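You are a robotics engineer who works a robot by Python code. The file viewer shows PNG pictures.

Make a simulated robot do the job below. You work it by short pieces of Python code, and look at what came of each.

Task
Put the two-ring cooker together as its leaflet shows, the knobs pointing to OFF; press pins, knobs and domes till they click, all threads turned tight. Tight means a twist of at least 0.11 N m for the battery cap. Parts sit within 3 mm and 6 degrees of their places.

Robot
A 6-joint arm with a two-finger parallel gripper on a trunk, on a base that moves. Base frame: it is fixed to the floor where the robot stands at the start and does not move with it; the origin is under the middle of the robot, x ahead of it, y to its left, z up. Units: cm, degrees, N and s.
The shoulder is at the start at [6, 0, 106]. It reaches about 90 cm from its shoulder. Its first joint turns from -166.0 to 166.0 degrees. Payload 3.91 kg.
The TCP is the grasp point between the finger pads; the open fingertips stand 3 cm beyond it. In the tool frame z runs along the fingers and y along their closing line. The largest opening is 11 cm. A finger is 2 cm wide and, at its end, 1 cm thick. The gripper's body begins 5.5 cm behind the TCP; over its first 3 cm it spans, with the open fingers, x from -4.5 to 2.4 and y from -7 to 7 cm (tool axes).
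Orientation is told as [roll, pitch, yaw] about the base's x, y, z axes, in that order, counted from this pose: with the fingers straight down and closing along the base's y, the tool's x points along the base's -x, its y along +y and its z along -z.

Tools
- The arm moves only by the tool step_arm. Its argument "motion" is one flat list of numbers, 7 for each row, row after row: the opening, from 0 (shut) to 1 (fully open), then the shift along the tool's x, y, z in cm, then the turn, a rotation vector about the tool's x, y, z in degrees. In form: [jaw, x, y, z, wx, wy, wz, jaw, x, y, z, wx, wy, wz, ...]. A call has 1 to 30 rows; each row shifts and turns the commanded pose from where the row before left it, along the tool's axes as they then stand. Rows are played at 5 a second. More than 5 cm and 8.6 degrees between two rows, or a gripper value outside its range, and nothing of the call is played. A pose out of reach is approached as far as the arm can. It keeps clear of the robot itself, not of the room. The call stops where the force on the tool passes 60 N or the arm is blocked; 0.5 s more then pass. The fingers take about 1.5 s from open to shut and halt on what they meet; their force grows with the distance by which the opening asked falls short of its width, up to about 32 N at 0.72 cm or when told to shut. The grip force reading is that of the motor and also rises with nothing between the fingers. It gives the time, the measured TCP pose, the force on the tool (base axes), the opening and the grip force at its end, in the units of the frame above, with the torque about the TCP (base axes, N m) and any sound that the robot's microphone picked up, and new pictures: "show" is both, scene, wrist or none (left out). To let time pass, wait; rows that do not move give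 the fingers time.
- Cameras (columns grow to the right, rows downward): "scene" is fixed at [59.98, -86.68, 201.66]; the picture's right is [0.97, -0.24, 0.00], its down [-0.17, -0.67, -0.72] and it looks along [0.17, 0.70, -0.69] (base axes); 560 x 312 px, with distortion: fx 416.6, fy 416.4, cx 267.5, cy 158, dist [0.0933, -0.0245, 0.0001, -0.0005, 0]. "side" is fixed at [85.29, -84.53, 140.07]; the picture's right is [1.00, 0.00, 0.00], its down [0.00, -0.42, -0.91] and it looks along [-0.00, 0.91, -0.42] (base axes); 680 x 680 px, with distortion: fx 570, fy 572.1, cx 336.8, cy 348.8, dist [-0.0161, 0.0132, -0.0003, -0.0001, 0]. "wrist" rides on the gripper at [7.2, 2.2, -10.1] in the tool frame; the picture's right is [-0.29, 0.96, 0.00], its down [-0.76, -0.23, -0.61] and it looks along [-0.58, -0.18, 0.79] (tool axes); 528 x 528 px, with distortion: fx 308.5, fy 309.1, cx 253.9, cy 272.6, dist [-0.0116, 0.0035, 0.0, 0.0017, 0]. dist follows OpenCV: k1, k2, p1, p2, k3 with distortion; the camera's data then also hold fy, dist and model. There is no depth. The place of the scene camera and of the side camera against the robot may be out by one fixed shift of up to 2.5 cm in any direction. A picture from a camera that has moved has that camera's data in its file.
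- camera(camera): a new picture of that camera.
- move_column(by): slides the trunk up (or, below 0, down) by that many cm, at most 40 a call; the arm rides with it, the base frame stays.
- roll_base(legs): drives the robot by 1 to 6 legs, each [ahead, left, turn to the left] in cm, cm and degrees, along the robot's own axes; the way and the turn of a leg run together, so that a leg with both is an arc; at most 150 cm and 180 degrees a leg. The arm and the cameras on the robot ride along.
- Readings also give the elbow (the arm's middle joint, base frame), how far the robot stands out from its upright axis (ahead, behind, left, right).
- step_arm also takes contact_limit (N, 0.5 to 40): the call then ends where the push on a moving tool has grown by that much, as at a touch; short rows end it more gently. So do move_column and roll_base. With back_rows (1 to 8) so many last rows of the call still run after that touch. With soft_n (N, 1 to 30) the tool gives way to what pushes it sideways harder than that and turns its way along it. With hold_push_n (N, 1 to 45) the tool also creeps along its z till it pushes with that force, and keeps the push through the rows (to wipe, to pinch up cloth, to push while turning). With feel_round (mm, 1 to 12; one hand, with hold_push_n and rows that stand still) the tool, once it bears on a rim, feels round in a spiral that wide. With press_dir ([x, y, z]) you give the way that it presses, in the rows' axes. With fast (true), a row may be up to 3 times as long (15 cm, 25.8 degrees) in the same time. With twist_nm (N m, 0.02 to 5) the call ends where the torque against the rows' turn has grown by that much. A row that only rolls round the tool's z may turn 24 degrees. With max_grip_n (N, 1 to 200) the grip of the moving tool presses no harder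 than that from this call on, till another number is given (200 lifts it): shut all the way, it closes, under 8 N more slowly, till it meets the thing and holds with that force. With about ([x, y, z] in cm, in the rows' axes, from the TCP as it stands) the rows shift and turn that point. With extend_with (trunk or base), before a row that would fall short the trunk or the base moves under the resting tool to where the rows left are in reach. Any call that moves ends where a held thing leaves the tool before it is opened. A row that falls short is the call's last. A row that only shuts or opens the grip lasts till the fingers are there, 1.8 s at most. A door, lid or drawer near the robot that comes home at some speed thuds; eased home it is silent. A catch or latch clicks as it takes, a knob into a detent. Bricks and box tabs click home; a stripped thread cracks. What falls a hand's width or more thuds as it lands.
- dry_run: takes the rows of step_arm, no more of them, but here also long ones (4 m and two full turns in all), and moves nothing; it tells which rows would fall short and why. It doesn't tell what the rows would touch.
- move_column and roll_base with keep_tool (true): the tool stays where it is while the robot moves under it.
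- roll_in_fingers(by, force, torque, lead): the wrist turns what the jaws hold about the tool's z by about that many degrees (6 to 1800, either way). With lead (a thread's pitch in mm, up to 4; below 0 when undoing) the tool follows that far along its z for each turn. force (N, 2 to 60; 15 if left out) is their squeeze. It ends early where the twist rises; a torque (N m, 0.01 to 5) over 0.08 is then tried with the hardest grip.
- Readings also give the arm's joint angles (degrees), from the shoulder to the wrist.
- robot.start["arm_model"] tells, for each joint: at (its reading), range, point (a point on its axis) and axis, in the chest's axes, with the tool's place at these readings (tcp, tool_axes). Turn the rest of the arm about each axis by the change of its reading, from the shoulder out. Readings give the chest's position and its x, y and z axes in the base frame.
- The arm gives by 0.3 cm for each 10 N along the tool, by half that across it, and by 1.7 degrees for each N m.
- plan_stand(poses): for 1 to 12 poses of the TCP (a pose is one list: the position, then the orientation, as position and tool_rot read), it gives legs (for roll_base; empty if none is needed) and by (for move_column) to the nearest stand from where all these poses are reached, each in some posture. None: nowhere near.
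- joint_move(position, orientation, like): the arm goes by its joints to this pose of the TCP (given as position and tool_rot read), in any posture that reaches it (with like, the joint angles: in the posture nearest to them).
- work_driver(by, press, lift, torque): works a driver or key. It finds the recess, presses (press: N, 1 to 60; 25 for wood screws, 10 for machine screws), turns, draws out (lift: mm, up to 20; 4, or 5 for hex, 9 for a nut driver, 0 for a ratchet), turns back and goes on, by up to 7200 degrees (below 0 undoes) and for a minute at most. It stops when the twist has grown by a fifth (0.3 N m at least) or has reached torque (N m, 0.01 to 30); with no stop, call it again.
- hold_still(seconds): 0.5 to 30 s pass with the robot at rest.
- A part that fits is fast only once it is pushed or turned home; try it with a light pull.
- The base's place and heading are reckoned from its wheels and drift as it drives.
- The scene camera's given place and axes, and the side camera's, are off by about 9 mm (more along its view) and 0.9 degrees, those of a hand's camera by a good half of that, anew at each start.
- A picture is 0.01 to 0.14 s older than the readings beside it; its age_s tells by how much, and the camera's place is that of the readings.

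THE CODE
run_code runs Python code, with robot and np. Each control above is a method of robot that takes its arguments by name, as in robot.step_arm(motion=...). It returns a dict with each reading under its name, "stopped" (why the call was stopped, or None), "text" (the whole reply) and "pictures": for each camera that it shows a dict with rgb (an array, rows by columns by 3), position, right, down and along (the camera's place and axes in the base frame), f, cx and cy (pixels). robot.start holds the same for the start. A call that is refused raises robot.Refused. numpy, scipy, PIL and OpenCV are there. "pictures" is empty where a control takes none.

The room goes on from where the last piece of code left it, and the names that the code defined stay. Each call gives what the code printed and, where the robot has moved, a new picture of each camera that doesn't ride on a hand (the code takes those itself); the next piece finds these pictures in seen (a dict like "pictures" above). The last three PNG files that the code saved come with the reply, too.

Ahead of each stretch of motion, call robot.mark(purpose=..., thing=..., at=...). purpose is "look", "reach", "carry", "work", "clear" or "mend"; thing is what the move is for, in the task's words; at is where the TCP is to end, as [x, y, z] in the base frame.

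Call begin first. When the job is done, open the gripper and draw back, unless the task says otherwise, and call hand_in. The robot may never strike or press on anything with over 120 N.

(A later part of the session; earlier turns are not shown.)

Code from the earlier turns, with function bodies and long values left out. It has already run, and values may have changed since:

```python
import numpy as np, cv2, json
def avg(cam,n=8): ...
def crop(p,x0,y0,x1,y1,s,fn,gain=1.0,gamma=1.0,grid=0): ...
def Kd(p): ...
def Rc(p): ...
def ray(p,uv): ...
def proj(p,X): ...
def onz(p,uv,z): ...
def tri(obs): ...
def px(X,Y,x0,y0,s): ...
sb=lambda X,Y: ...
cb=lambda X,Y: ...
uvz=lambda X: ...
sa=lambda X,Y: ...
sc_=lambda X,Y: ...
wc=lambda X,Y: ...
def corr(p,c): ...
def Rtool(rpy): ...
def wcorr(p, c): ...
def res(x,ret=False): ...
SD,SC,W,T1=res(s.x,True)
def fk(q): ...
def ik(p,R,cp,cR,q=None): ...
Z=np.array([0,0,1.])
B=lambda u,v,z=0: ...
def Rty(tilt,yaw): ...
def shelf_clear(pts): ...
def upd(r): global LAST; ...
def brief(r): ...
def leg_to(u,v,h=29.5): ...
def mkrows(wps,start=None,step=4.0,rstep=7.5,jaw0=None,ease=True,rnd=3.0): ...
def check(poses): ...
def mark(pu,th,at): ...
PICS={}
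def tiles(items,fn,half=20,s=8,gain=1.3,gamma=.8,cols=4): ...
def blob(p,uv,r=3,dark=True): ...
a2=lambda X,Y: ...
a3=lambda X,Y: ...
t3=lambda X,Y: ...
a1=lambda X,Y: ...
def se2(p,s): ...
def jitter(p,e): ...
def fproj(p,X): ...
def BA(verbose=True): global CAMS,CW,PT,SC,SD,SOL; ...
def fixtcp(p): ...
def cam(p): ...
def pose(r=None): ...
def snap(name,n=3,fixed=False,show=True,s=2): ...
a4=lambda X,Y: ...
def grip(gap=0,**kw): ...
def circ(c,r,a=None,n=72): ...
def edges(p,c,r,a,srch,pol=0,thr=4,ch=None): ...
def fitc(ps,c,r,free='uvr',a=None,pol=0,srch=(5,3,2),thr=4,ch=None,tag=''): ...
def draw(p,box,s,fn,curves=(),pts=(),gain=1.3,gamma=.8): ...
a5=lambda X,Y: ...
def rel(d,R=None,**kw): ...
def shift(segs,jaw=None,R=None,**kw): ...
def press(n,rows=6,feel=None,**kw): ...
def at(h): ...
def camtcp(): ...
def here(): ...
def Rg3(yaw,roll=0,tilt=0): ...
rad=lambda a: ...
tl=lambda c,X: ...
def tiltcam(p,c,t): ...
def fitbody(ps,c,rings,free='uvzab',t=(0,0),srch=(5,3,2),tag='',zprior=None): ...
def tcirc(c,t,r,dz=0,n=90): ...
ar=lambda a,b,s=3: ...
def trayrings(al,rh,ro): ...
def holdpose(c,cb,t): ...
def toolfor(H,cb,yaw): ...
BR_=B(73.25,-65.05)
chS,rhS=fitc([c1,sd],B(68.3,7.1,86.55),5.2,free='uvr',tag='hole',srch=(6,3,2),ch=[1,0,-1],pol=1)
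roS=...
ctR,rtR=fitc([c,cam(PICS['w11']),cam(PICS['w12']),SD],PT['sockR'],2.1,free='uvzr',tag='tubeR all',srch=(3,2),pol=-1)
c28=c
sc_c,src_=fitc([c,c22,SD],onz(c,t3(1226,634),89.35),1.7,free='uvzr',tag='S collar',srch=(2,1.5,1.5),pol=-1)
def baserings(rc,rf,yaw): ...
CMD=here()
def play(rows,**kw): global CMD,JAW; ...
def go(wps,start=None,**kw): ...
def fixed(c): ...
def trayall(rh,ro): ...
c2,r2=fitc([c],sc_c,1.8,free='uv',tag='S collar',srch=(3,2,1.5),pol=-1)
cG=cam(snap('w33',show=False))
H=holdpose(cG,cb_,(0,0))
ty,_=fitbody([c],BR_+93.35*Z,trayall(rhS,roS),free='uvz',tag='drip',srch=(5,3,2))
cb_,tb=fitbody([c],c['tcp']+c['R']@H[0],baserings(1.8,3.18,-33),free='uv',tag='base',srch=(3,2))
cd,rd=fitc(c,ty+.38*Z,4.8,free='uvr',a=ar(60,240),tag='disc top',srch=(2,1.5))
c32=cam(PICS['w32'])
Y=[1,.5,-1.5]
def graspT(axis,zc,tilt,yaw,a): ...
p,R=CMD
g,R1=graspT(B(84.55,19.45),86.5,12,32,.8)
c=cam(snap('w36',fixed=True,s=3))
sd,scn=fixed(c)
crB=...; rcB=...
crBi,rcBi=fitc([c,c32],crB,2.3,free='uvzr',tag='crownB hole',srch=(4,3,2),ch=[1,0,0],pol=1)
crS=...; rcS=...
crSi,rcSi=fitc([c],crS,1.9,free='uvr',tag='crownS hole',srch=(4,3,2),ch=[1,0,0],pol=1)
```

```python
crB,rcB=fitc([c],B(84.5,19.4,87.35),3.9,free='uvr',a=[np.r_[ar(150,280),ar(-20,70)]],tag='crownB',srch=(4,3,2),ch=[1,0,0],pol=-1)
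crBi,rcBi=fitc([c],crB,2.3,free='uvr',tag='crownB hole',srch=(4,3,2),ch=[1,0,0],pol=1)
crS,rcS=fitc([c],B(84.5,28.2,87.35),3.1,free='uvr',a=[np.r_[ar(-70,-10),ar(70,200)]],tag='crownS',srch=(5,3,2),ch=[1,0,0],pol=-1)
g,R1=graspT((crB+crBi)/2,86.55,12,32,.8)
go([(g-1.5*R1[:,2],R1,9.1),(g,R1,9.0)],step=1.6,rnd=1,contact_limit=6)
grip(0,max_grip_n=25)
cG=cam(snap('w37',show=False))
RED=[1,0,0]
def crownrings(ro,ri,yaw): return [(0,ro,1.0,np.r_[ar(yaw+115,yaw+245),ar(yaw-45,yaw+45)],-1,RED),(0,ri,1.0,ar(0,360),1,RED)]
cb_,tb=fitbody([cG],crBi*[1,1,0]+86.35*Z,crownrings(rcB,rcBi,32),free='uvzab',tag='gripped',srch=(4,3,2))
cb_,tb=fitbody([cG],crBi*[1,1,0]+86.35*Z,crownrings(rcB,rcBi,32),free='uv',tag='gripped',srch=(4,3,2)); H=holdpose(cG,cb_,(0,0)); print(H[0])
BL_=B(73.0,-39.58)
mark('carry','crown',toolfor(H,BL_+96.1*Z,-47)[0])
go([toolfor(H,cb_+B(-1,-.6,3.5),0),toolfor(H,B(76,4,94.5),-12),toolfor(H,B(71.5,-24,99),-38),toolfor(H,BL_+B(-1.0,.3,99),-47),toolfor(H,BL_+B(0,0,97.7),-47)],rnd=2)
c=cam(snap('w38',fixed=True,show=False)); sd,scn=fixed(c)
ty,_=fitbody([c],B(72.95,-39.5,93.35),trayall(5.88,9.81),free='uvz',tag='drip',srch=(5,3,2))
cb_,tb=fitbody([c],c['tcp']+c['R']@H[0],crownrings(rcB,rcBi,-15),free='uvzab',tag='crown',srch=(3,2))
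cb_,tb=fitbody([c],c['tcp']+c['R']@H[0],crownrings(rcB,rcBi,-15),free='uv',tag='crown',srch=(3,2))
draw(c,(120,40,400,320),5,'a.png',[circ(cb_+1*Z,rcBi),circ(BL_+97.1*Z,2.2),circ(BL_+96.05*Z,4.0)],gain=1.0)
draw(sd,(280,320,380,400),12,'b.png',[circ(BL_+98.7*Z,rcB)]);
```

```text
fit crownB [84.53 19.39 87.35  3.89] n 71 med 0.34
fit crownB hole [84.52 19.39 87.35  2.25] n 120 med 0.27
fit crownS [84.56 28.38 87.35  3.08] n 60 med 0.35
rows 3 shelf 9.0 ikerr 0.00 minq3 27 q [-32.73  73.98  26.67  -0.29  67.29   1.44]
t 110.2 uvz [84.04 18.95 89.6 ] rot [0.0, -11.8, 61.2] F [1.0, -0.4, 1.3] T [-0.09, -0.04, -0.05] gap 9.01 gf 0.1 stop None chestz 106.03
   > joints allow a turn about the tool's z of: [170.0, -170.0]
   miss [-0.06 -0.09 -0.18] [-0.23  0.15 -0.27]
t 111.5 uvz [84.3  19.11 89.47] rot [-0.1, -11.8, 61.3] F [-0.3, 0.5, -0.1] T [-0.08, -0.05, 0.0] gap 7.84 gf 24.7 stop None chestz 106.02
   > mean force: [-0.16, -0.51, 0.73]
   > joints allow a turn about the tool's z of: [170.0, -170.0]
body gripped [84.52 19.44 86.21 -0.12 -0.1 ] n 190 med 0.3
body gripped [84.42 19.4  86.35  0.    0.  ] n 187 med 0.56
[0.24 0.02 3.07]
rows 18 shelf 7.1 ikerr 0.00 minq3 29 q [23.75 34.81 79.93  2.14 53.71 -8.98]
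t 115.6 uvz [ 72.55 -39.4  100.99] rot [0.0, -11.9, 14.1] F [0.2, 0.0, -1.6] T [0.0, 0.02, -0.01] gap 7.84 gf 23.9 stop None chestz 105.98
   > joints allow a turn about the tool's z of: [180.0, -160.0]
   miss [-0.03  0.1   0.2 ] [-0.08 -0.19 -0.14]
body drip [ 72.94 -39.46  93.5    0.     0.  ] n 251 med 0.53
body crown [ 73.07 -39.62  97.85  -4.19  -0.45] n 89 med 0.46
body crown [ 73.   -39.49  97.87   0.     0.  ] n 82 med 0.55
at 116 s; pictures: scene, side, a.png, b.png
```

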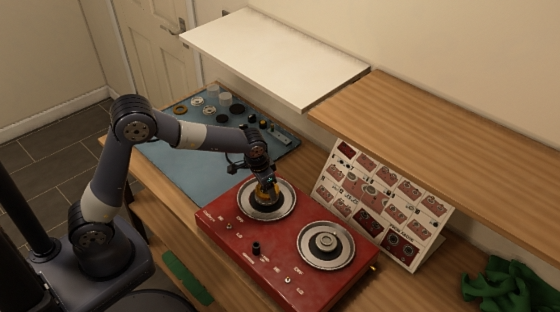

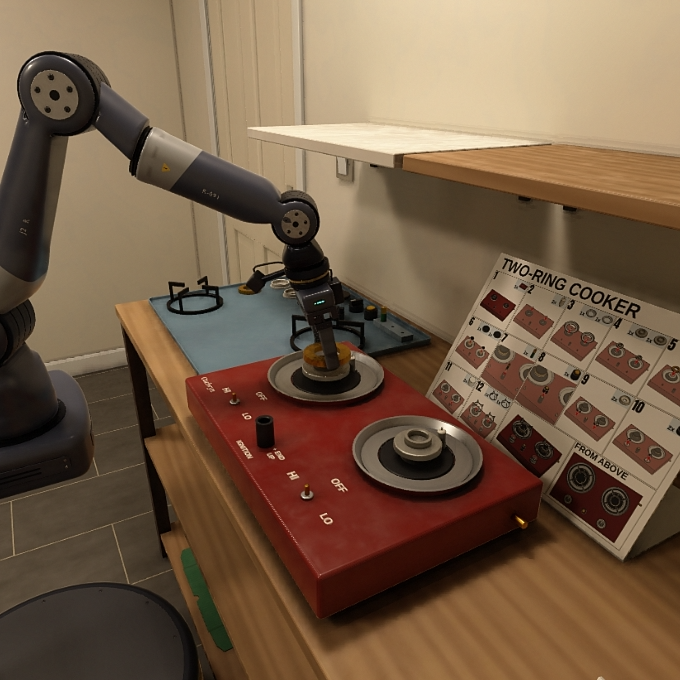

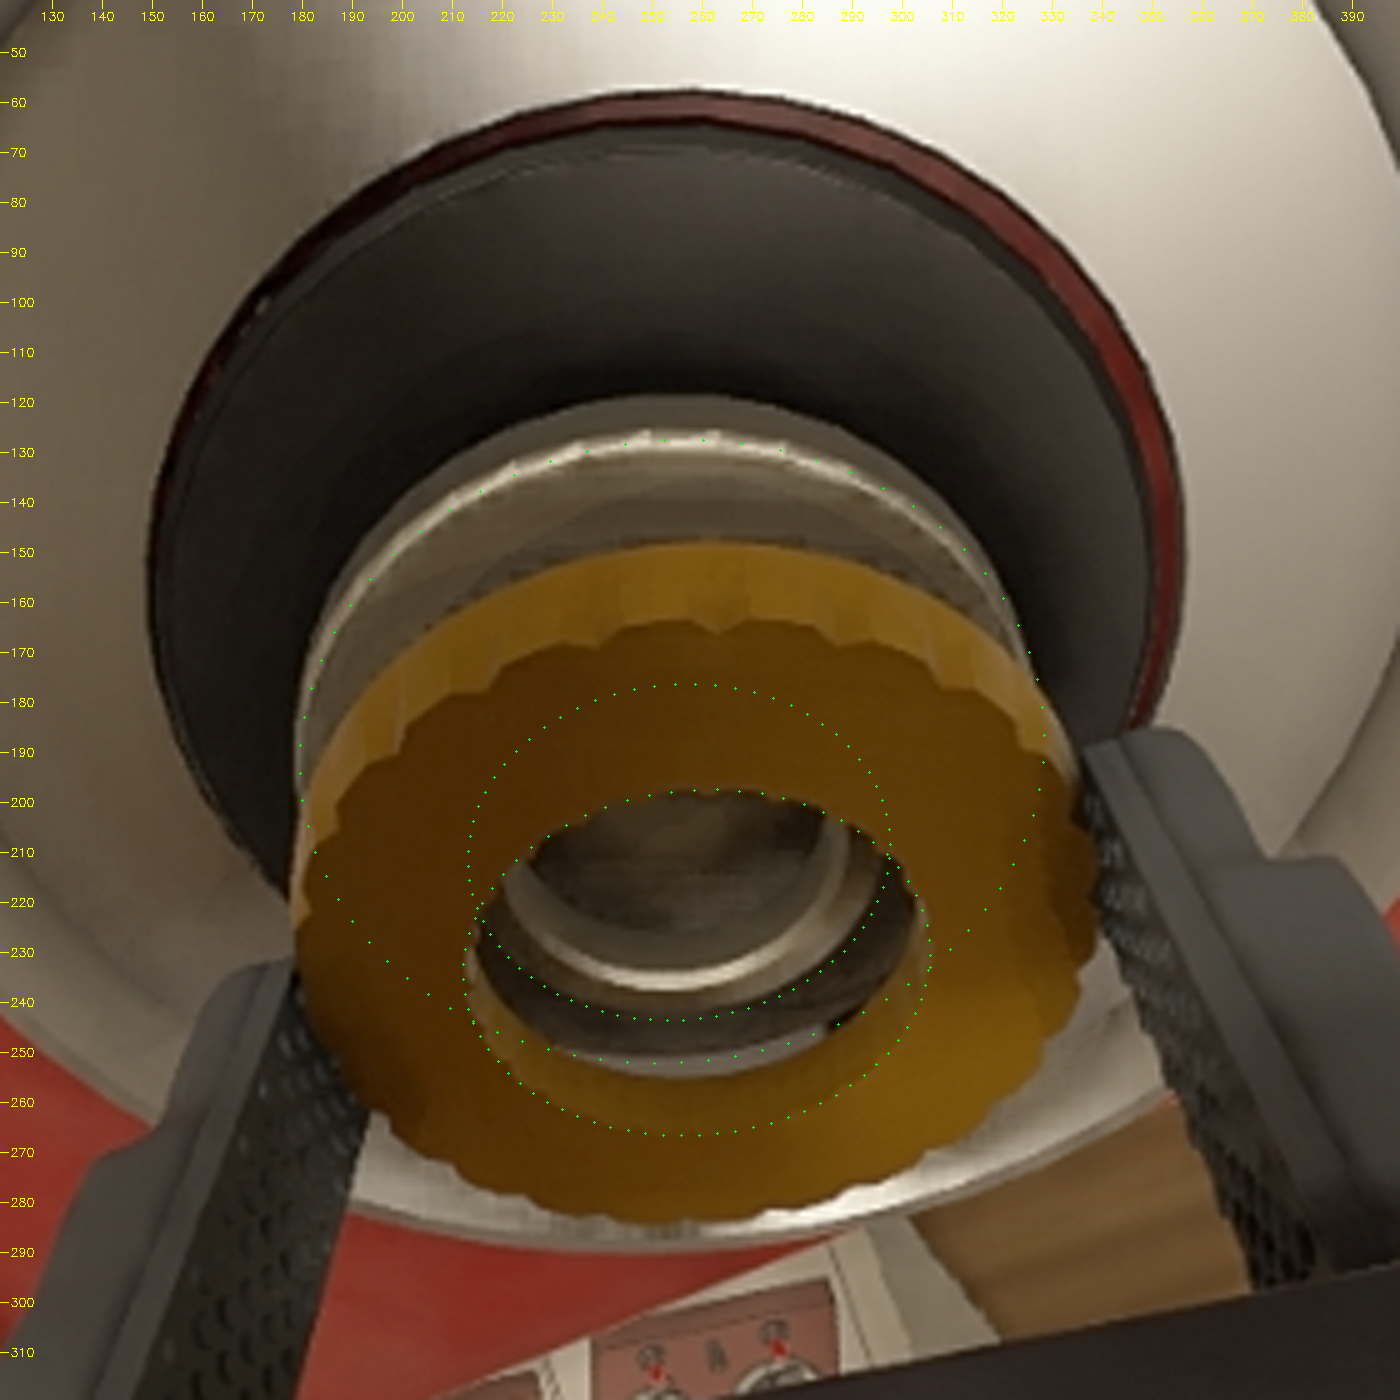

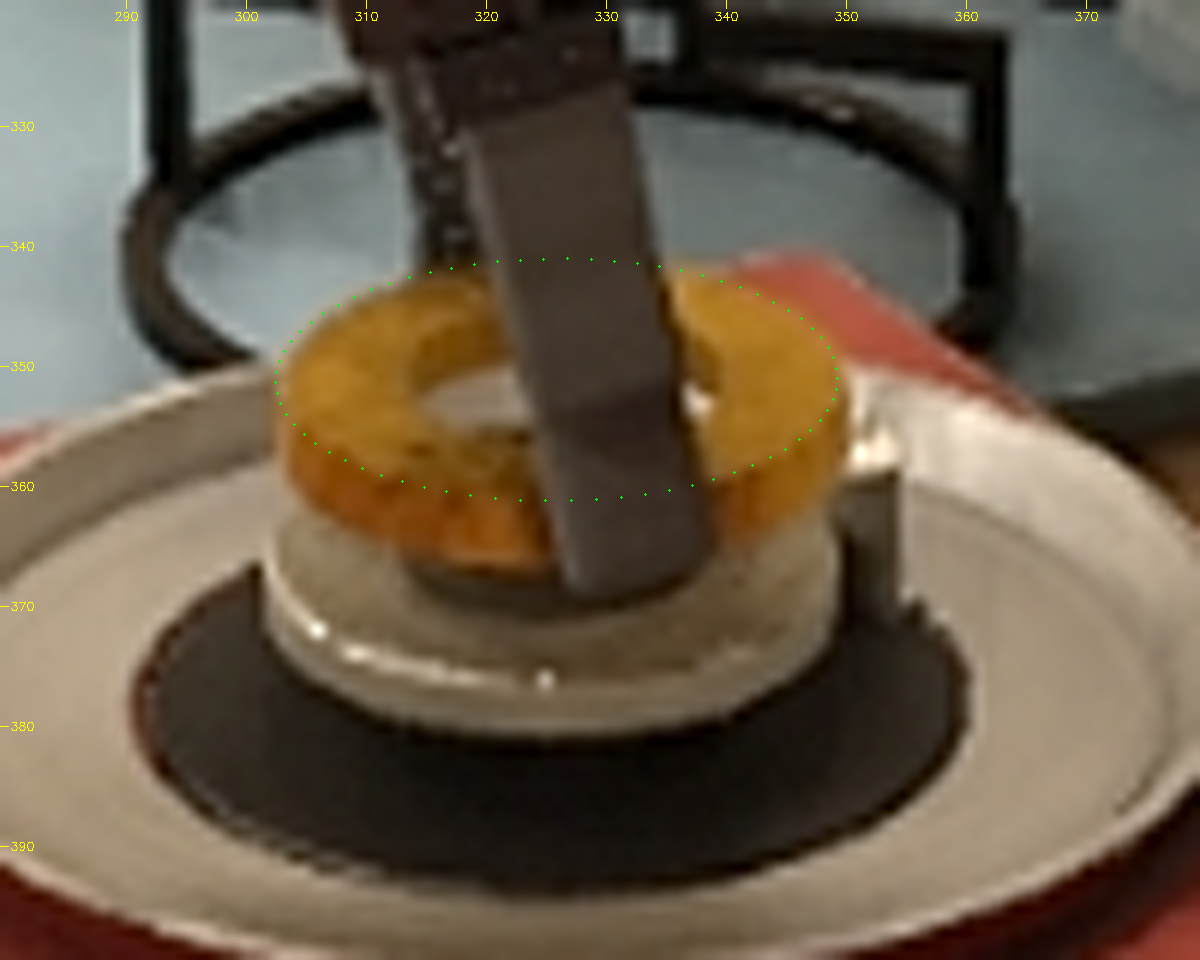

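```python
def crownrings(ro,ri,yaw): return [(0,ro,1.0,ar(yaw-45,yaw+45),0,None),(0,ro,0,ar(yaw+115,yaw+245),-1,[1,0,-1]),(0,ri,1.0,ar(yaw+120,yaw+240),1,[1,0,-1]),(0,ri,0.0,ar(yaw-50,yaw+50),1,[1,0,-1])]
cb_,tb=fitbody([c],cb_,crownrings(3.96,2.3,-15),free='uvz',tag='crown',srch=(4,3,2))
bb,_=fitbody([c],BL_+94.1*Z,[(0,4.0,1.2,ar(95,235),-1,[1,1,1]),(0,1.8,3.0,ar(-60,30),-1,[1,1,1])],free='uvz',tag='base',srch=(4,3,2))
bb,_=fitbody([c],BL_+94.1*Z,[(0,4.0,1.2,ar(95,235),-1,[1,1,1]),(0,1.8,3.0,ar(-60,30),-1,[1,1,1])],free='uv',tag='base',srch=(4,3,2))
print(uvz(bb-cb_), 'side dx',fproj(sd,cb_+.5*Z),fproj(sd,bb+1.6*Z))
draw(c,(160,100,360,300),6,'a.png',[circ(cb_+1*Z,2.3),circ(cb_,3.96),circ(bb+1.2*Z,4.0),circ(bb+3*Z,1.8)],gain=1.0);
```

```text
body crown [ 72.97 -39.44  98.     0.     0.  ] n 129 med 0.28
body base [ 72.91 -39.59  94.08   0.     0.  ] n 75 med 0.19
body base [ 72.9  -39.59  94.1    0.     0.  ] n 75 med 0.19
[-0.07 -0.15 -3.9 ] side dx [[325.39 351.58]] [[325.54 367.09]]
at 116 s; pictures: a.png
```

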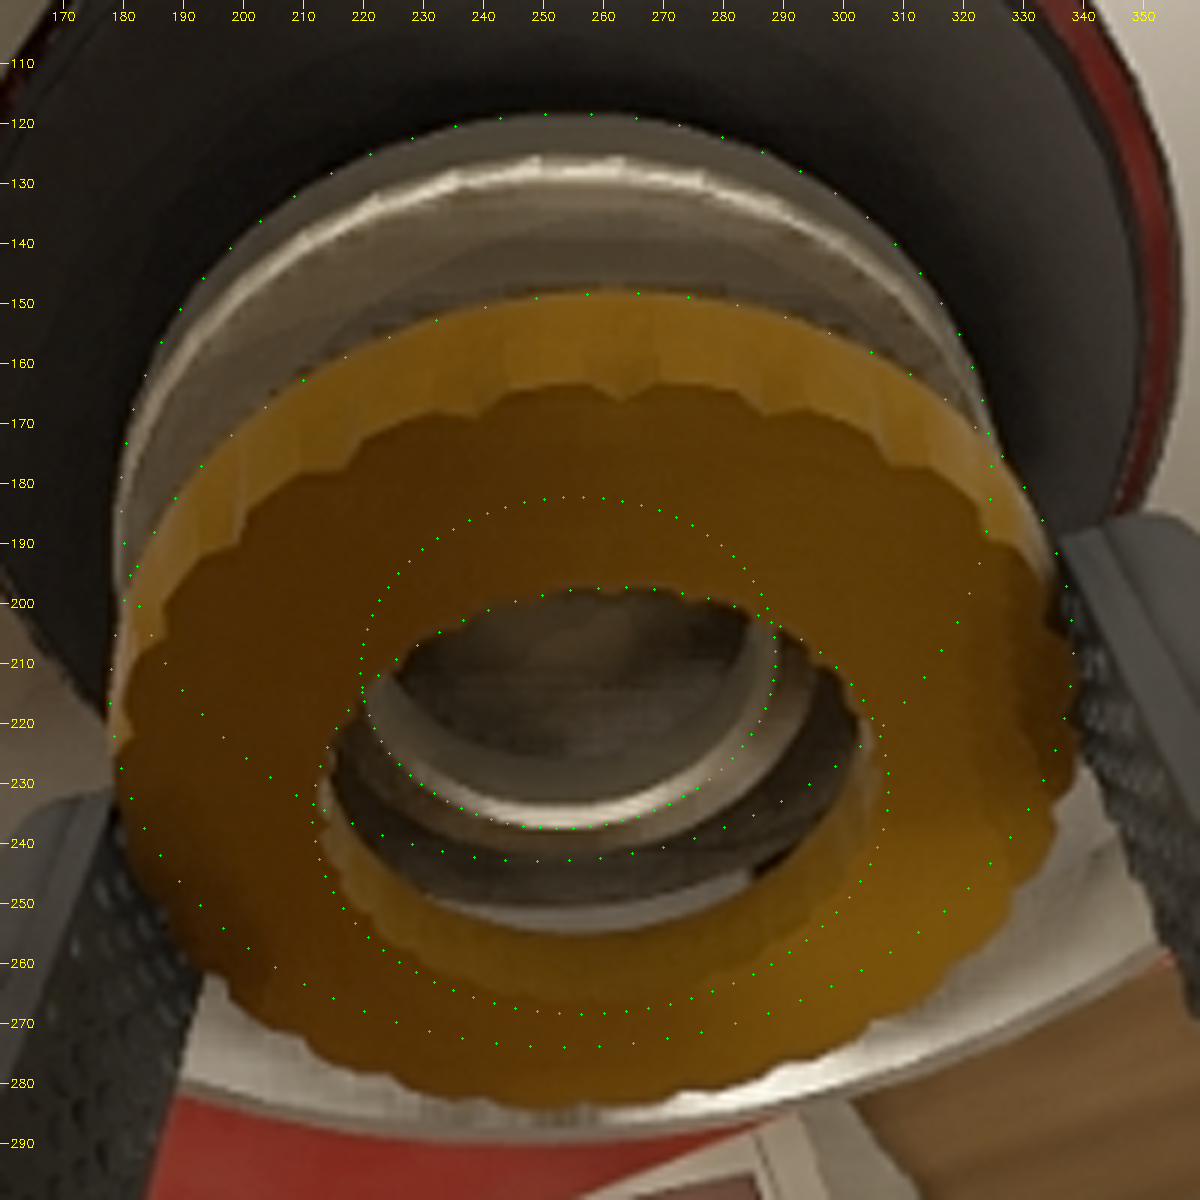

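```python
r=shift([(B(-.27,-.09,-.15),1),(B(0,0,-2.1),7)],contact_limit=4); print('bottom',at(H[0]))
c=cam(snap('w39',fixed=True,show=False)); sd,scn=fixed(c)
crop(c,160,100,360,300,5,'a.png',1.1,.8,10); crop(sd,280,320,380,400,12,'b.png',1.3,.8,10);
```

```text
t 117.7 uvz [ 72.3  -39.71  99.24] rot [-0.1, -12.0, 14.2] F [1.0, 1.5, -0.8] T [0.0, -0.09, -0.02] gap 7.84 gf 24.4 stop stopped in row 8: the force on the tool changed by as much as was asked; the commanded pose now lies on the row's line, as far along as the tool got chestz 105.98
   > joints allow a turn about the tool's z of: [180.0, -160.0]
   > stopped in row 8: the force on the tool changed by as much as was asked; the commanded pose now lies on the row's line, as far along as the tool got
bottom [ 72.7  -39.7   96.19]
at 118 s; pictures: scene, side, a.png, b.png
```

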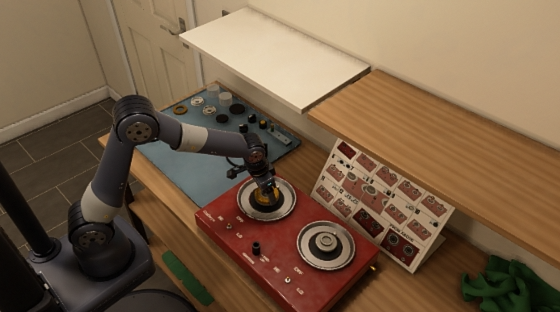

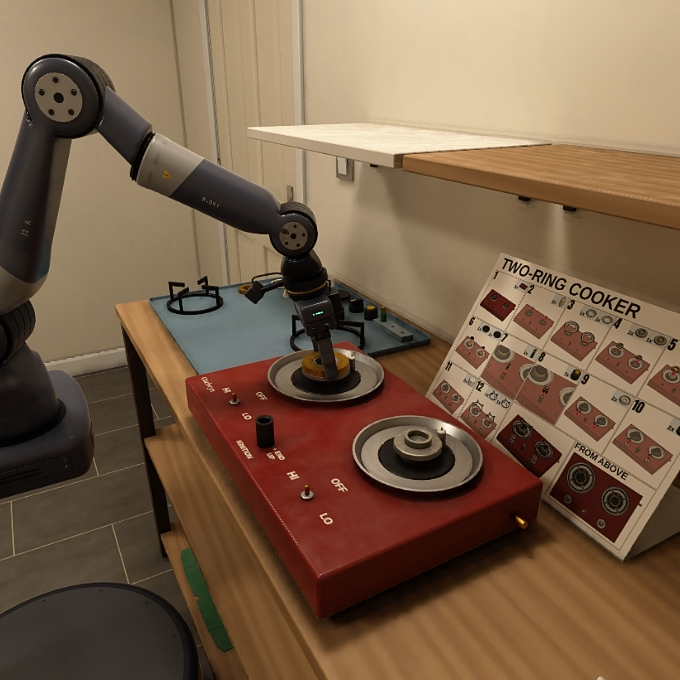

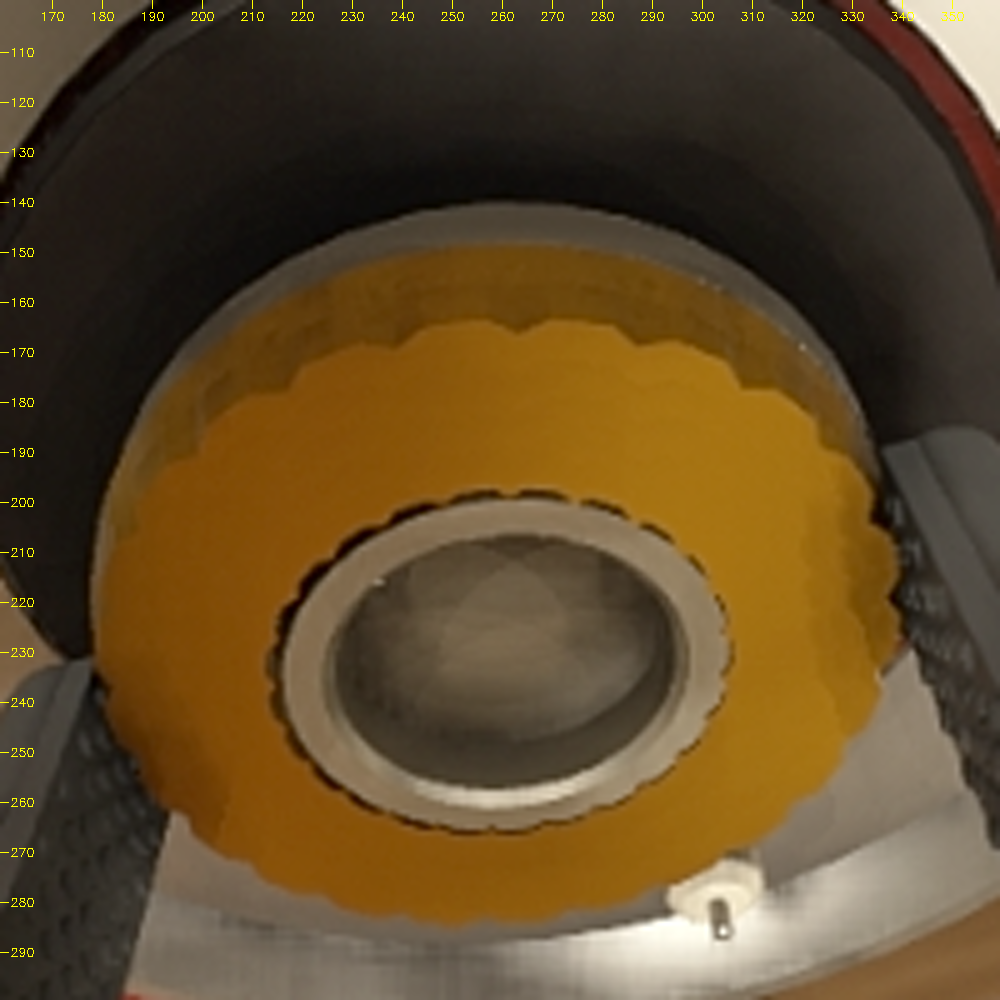

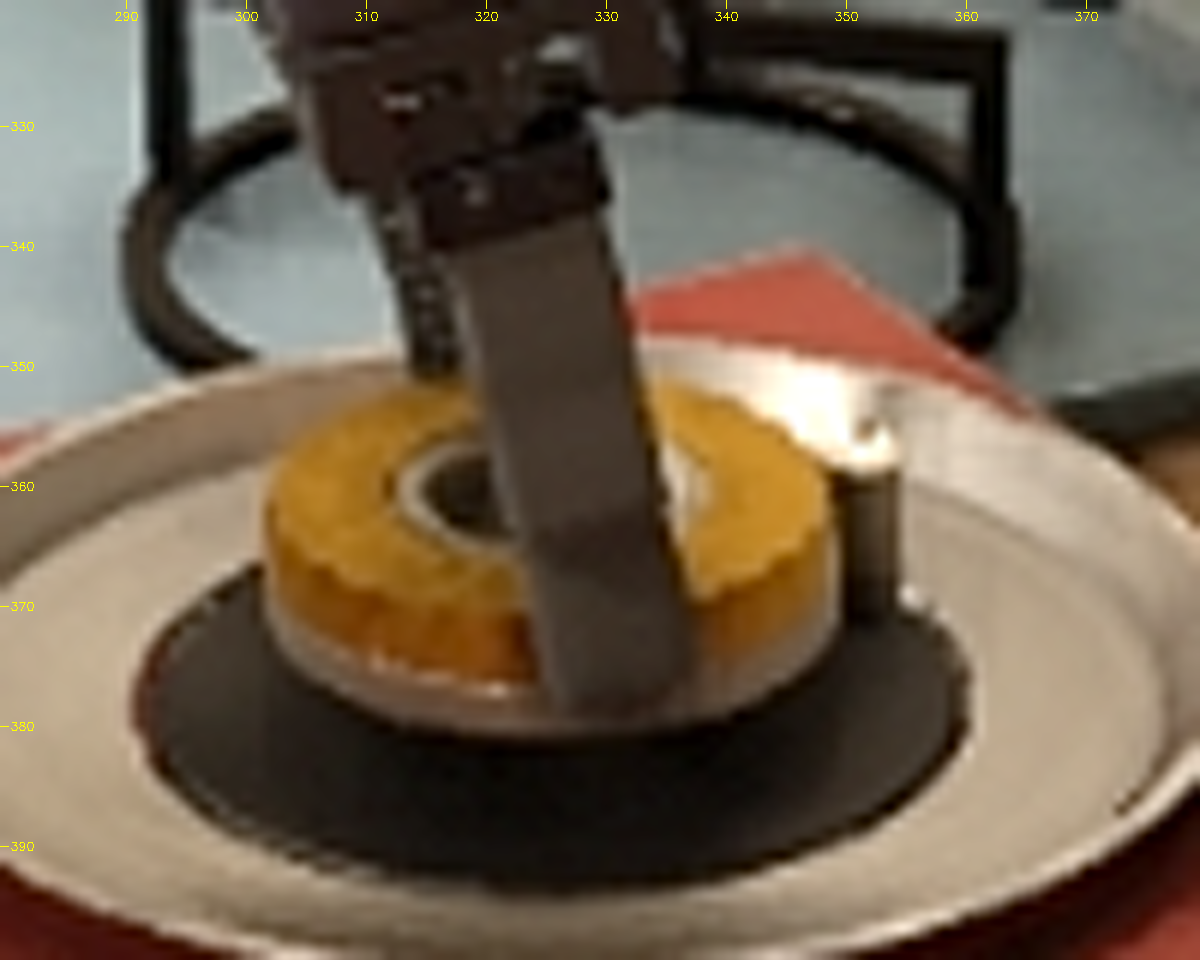

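```python
c36=cam(PICS['w36']); print('tray wall',uvz(onz(c36,t3(1345,725),87.2)),uvz(onz(c36,t3(1570,480),87.2)))
p,R=CMD; mark('clear','crown',p+2.2*Z); grip(8.8)
g,R1=graspT(B(84.55,28.35),86.55,24,38,.6)
mark('reach','crown',g)
go([(p+2.4*Z+B(-.4,.2),R,8.8),(B(71,-15,101.5),Rg3(6,0,16),8.2),(B(77,18,98),Rg3(33,0,23),7.4),(g-3.2*R1[:,2],R1,7.2)],rnd=2.5,step=4.4)
c=cam(snap('w40',fixed=True,s=3)); sd,scn=fixed(c)
crS,rcS=fitc([c],B(84.55,28.35,87.3),3.1,free='uvr',a=[np.r_[ar(150,290),ar(-20,90)]],tag='crownS',srch=(5,3,2),ch=RED,pol=-1)
crSi,rcSi=fitc([c],crS,1.9,free='uvr',tag='crownS hole',srch=(4,3,2),ch=RED,pol=1)
crop(sd,280,320,380,400,10,'b.png',1.3,.8,10);
```

```text
tray wall [84.92 32.78 87.2 ] [78.84 32.25 87.2 ]
t 119.0 uvz [ 72.28 -39.68  99.19] rot [-0.1, -11.9, 14.2] F [0.5, 0.0, -0.1] T [0.0, -0.01, 0.0] gap 8.83 gf 0.0 stop None chestz 105.98
   > mean force: [0.39, 0.22, -0.41]
   > joints allow a turn about the tool's z of: [180.0, -160.0]
rows 18 shelf 8.6 ikerr 0.00 minq3 28 q [-38.44  71.8   28.36  -0.56  55.84   1.27]
t 123.9 uvz [83.1  27.1  92.67] rot [0.0, -24.0, 67.3] F [0.1, 0.1, -0.3] T [-0.03, 0.01, 0.01] gap 7.2 gf 0.1 stop None chestz 105.96
   > joints allow a turn about the tool's z of: [170.0, -170.0]
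   miss [0.26 0.16 0.03] [-0.09 -0.02 -0.25]
fit crownS [84.54 28.57 87.3   3.09] n 84 med 0.28
fit crownS hole [84.54 28.56 87.3   1.85] n 120 med 0.19
at 124 s; pictures: scene, side, w.png, b.png
```

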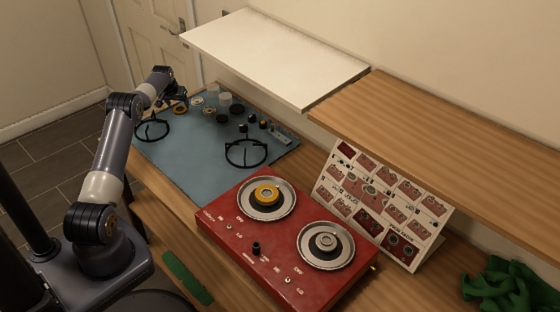

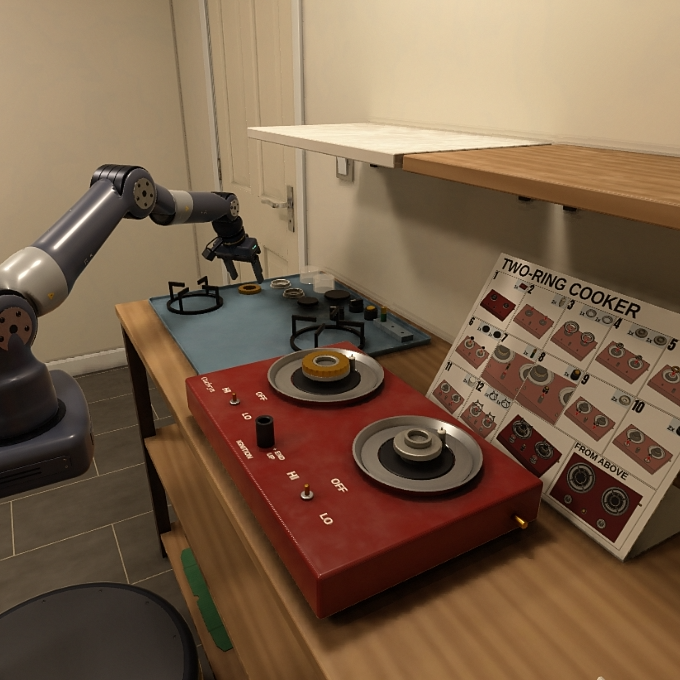

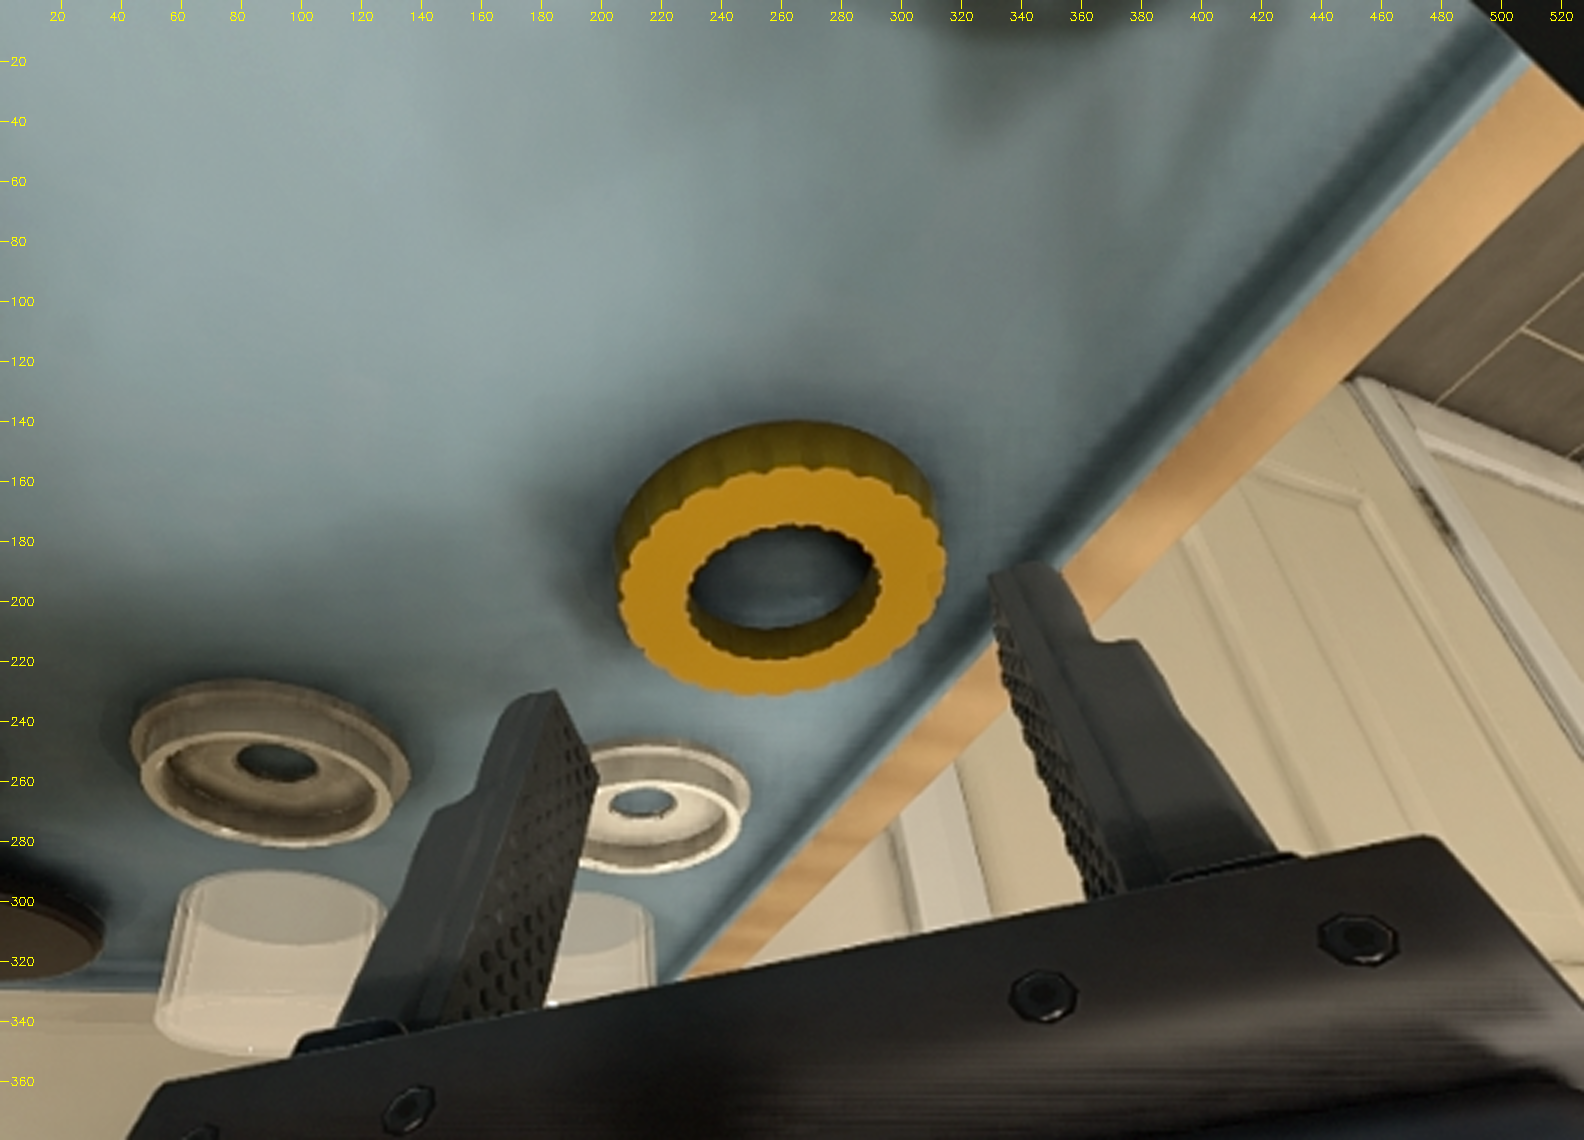

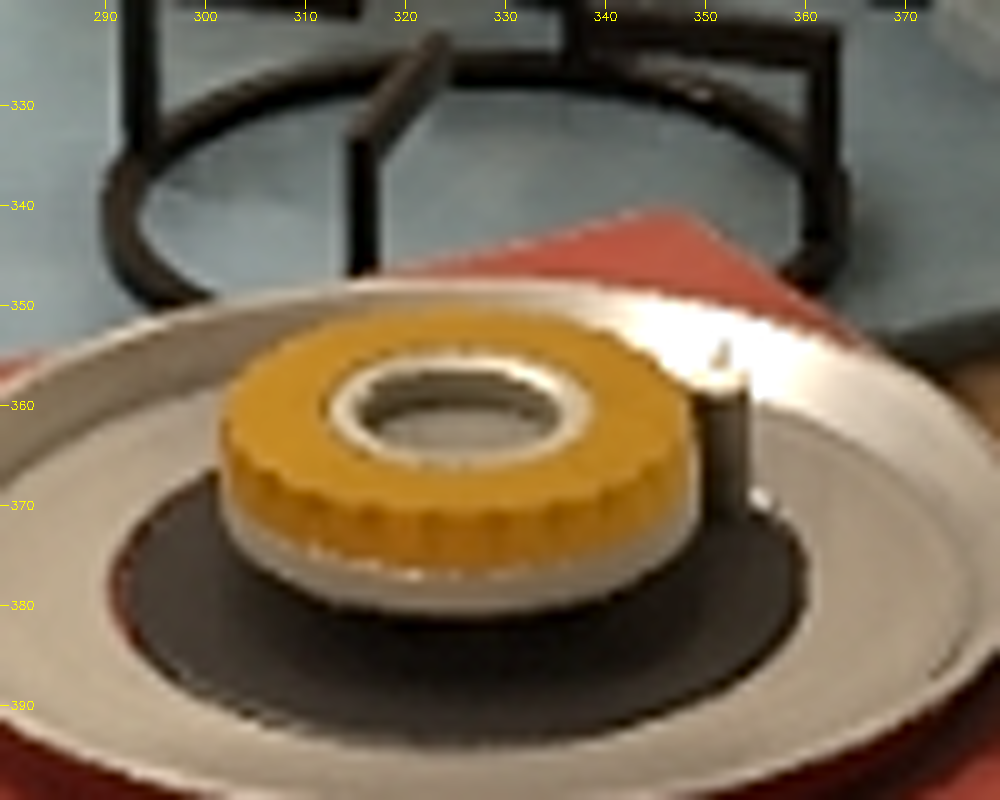

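```python
print('wall top',[uvz(onz(c,t3(*q),87.2)) for q in[(1120,505),(1300,300),(800,832)]],'foot',[uvz(onz(c,t3(*q),86.35)) for q in[(1090,490),(1270,280)]])
g,R1=graspT(B(84.54,28.5),86.6,25,50,.6)
print([uvz(g+R1@np.array(q)) for q in[(.96,4.55,3),(-.96,4.55,3),(-.96,5.2,1)]])
go([(g-1.6*R1[:,2],R1,7.0),(g,R1,6.9)],step=1.6,rnd=1,contact_limit=6)
grip(0)
cG=cam(snap('w41',show=False))
cr2=lambda ro,ri,yaw:[(0,ro,1.0,np.r_[ar(yaw+115,yaw+245),ar(yaw-45,yaw+45)],-1,RED),(0,ri,1.0,ar(0,360),1,RED)]
cb_,tb=fitbody([cG],crSi*[1,1,0]+86.3*Z,cr2(rcS,rcSi,50),free='uvz',tag='gripped',srch=(4,3,2)); H=holdpose(cG,cb_,(0,0)); print(H[0])
draw(cG,(160,100,360,300),5,'a.png',[circ(cb_+1*Z,rcS),circ(cb_+1*Z,rcSi)],gain=1.0);
```

```text
wall top [array([80.72, 33.54, 87.2 ]), array([76.75, 33.39, 87.2 ]), array([93.46, 33.03, 87.2 ])] foot [array([81.17, 33.52, 86.35]), array([76.97, 33.46, 86.35])]
[array([80.67, 30.97, 86.6 ]), array([81.79, 32.3 , 87.41]), array([80.75, 32.07, 89.22])]
rows 4 shelf 11.0 ikerr 0.00 minq3 23 q [-36.7   76.76  23.35   6.48  55.53 -15.18]
t 125.7 uvz [83.85 27.63 89.75] rot [-0.1, -24.8, 79.7] F [0.8, 0.4, 0.2] T [-0.01, 0.02, 0.0] gap 6.93 gf 0.0 stop None chestz 105.96
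   > joints allow a turn about the tool's z of: [180.0, -150.0]
   miss [-0.06 -0.08  0.02] [-0.24 -0.02  0.08]
t 126.5 uvz [83.78 27.71 89.64] rot [-0.1, -24.9, 79.7] F [0.7, 0.9, 1.2] T [0.0, -0.03, -0.02] gap 6.22 gf 24.9 stop None chestz 105.97
   > mean force: [0.2, 0.13, 0.2]
   > joints allow a turn about the tool's z of: [180.0, -150.0]
body gripped [84.35 28.52 86.31  0.    0.  ] n 194 med 0.22
[0.48 0.01 3.47]
at 126 s; pictures: scene, side, a.png
```

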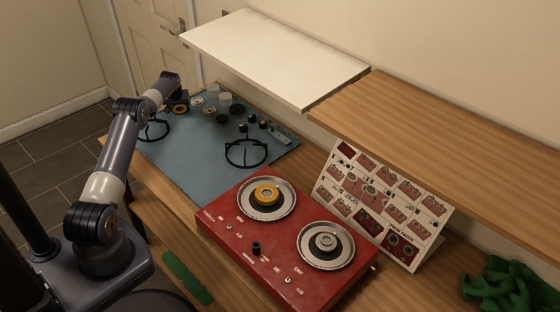

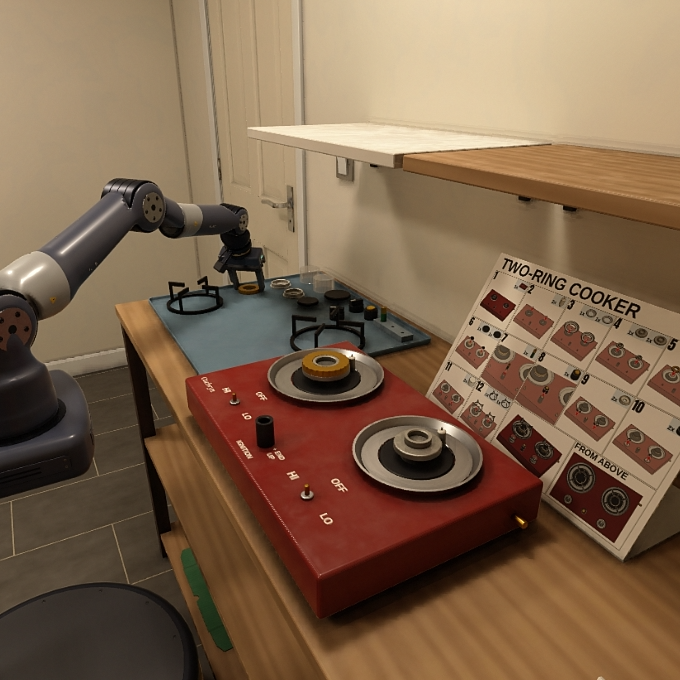

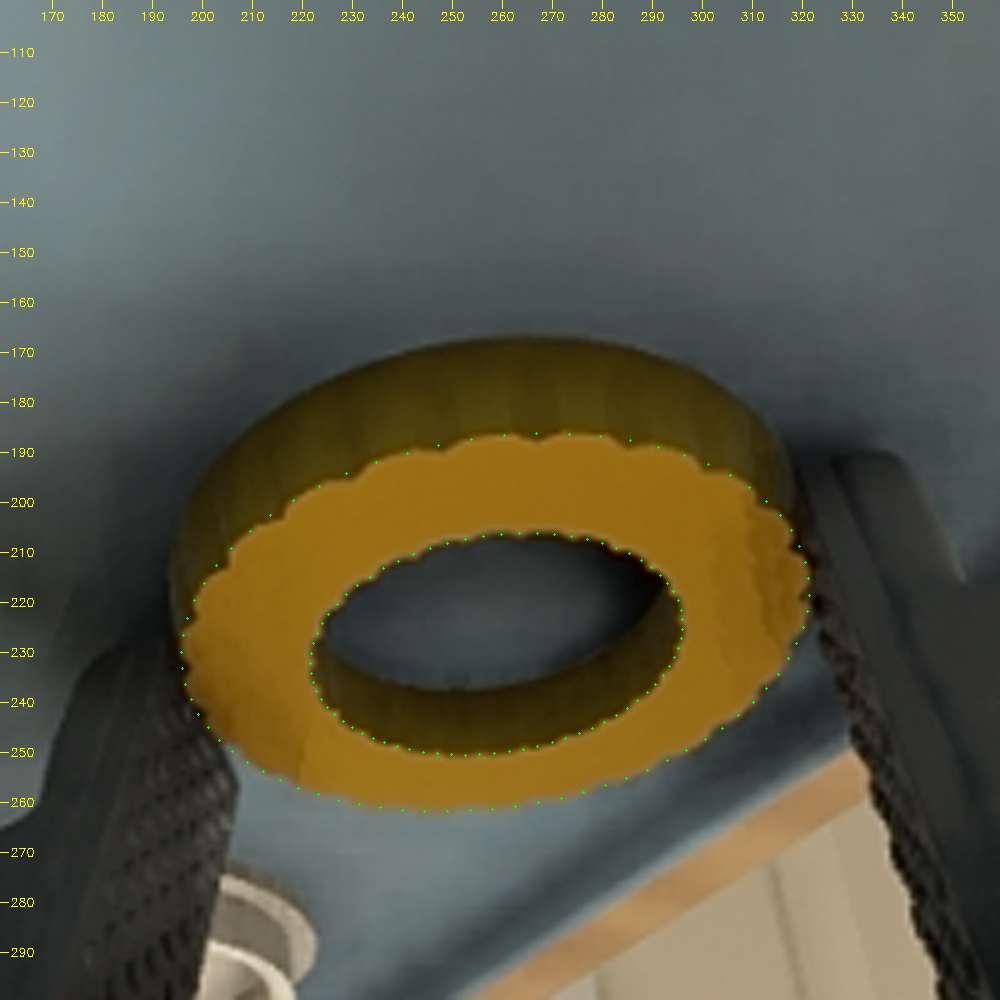

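```python
BR_=B(73.22,-65.08)
mark('carry','crown',toolfor(H,BR_+96.1*Z,-78)[0])
go([toolfor(H,cb_+B(-.3,-.5,4),0),toolfor(H,B(80,12,95),-18),toolfor(H,B(73,-26,99.5),-52),toolfor(H,B(72,-52,99.8),-72),toolfor(H,BR_+B(-.3,.6,99.2),-78),toolfor(H,BR_+B(0,0,97.7),-78)],rnd=2.5,step=4.5)
c=cam(snap('w42',fixed=True,show=False)); sd,scn=fixed(c)
cb_=c['tcp']+c['R']@H[0]; print(uvz(cb_))
ty,_=fitbody([c],BR_+93.35*Z,trayall(rhS,roS),free='uvz',tag='drip',srch=(5,3,2))
bb,_=fitbody([c],BR_+94.1*Z,[(0,3.2,1.2,ar(85,220),-1,[1,1,1])],free='uv',tag='base',srch=(4,3,2))
draw(c,(160,100,360,300),6,'a.png',[circ(cb_+1*Z,rcSi),circ(cb_,3.17),circ(bb+1.2*Z,3.2),circ(bb+3*Z,1.8)],gain=1.0)
draw(sd,(370,395,470,475),12,'b.png',[circ(BR_+98.7*Z,3.15),circ(BR_+96.05*Z,3.18)]);
```

```text
rows 24 shelf 7.9 ikerr 0.00 minq3 25 q [ 46.37  49.38  56.95   9.77  50.21 -22.59]
t 132.3 uvz [ 72.37 -64.69 100.98] rot [0.1, -24.9, 1.8] F [-0.1, 0.1, -1.2] T [0.02, 0.0, -0.01] gap 6.21 gf 25.0 stop None chestz 106.19
   > joints allow a turn about the tool's z of: [190.0, -150.0]
   miss [ 0.12 -0.02 -0.04] [0.11 0.06 0.17]
[ 73.41 -65.03  97.69]
body drip [ 73.47 -64.93  93.39   0.     0.  ] n 289 med 0.51
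body base [ 73.46 -64.92  94.1    0.     0.  ] n 45 med 0.18
at 132 s; pictures: scene, side, a.png, b.png
```

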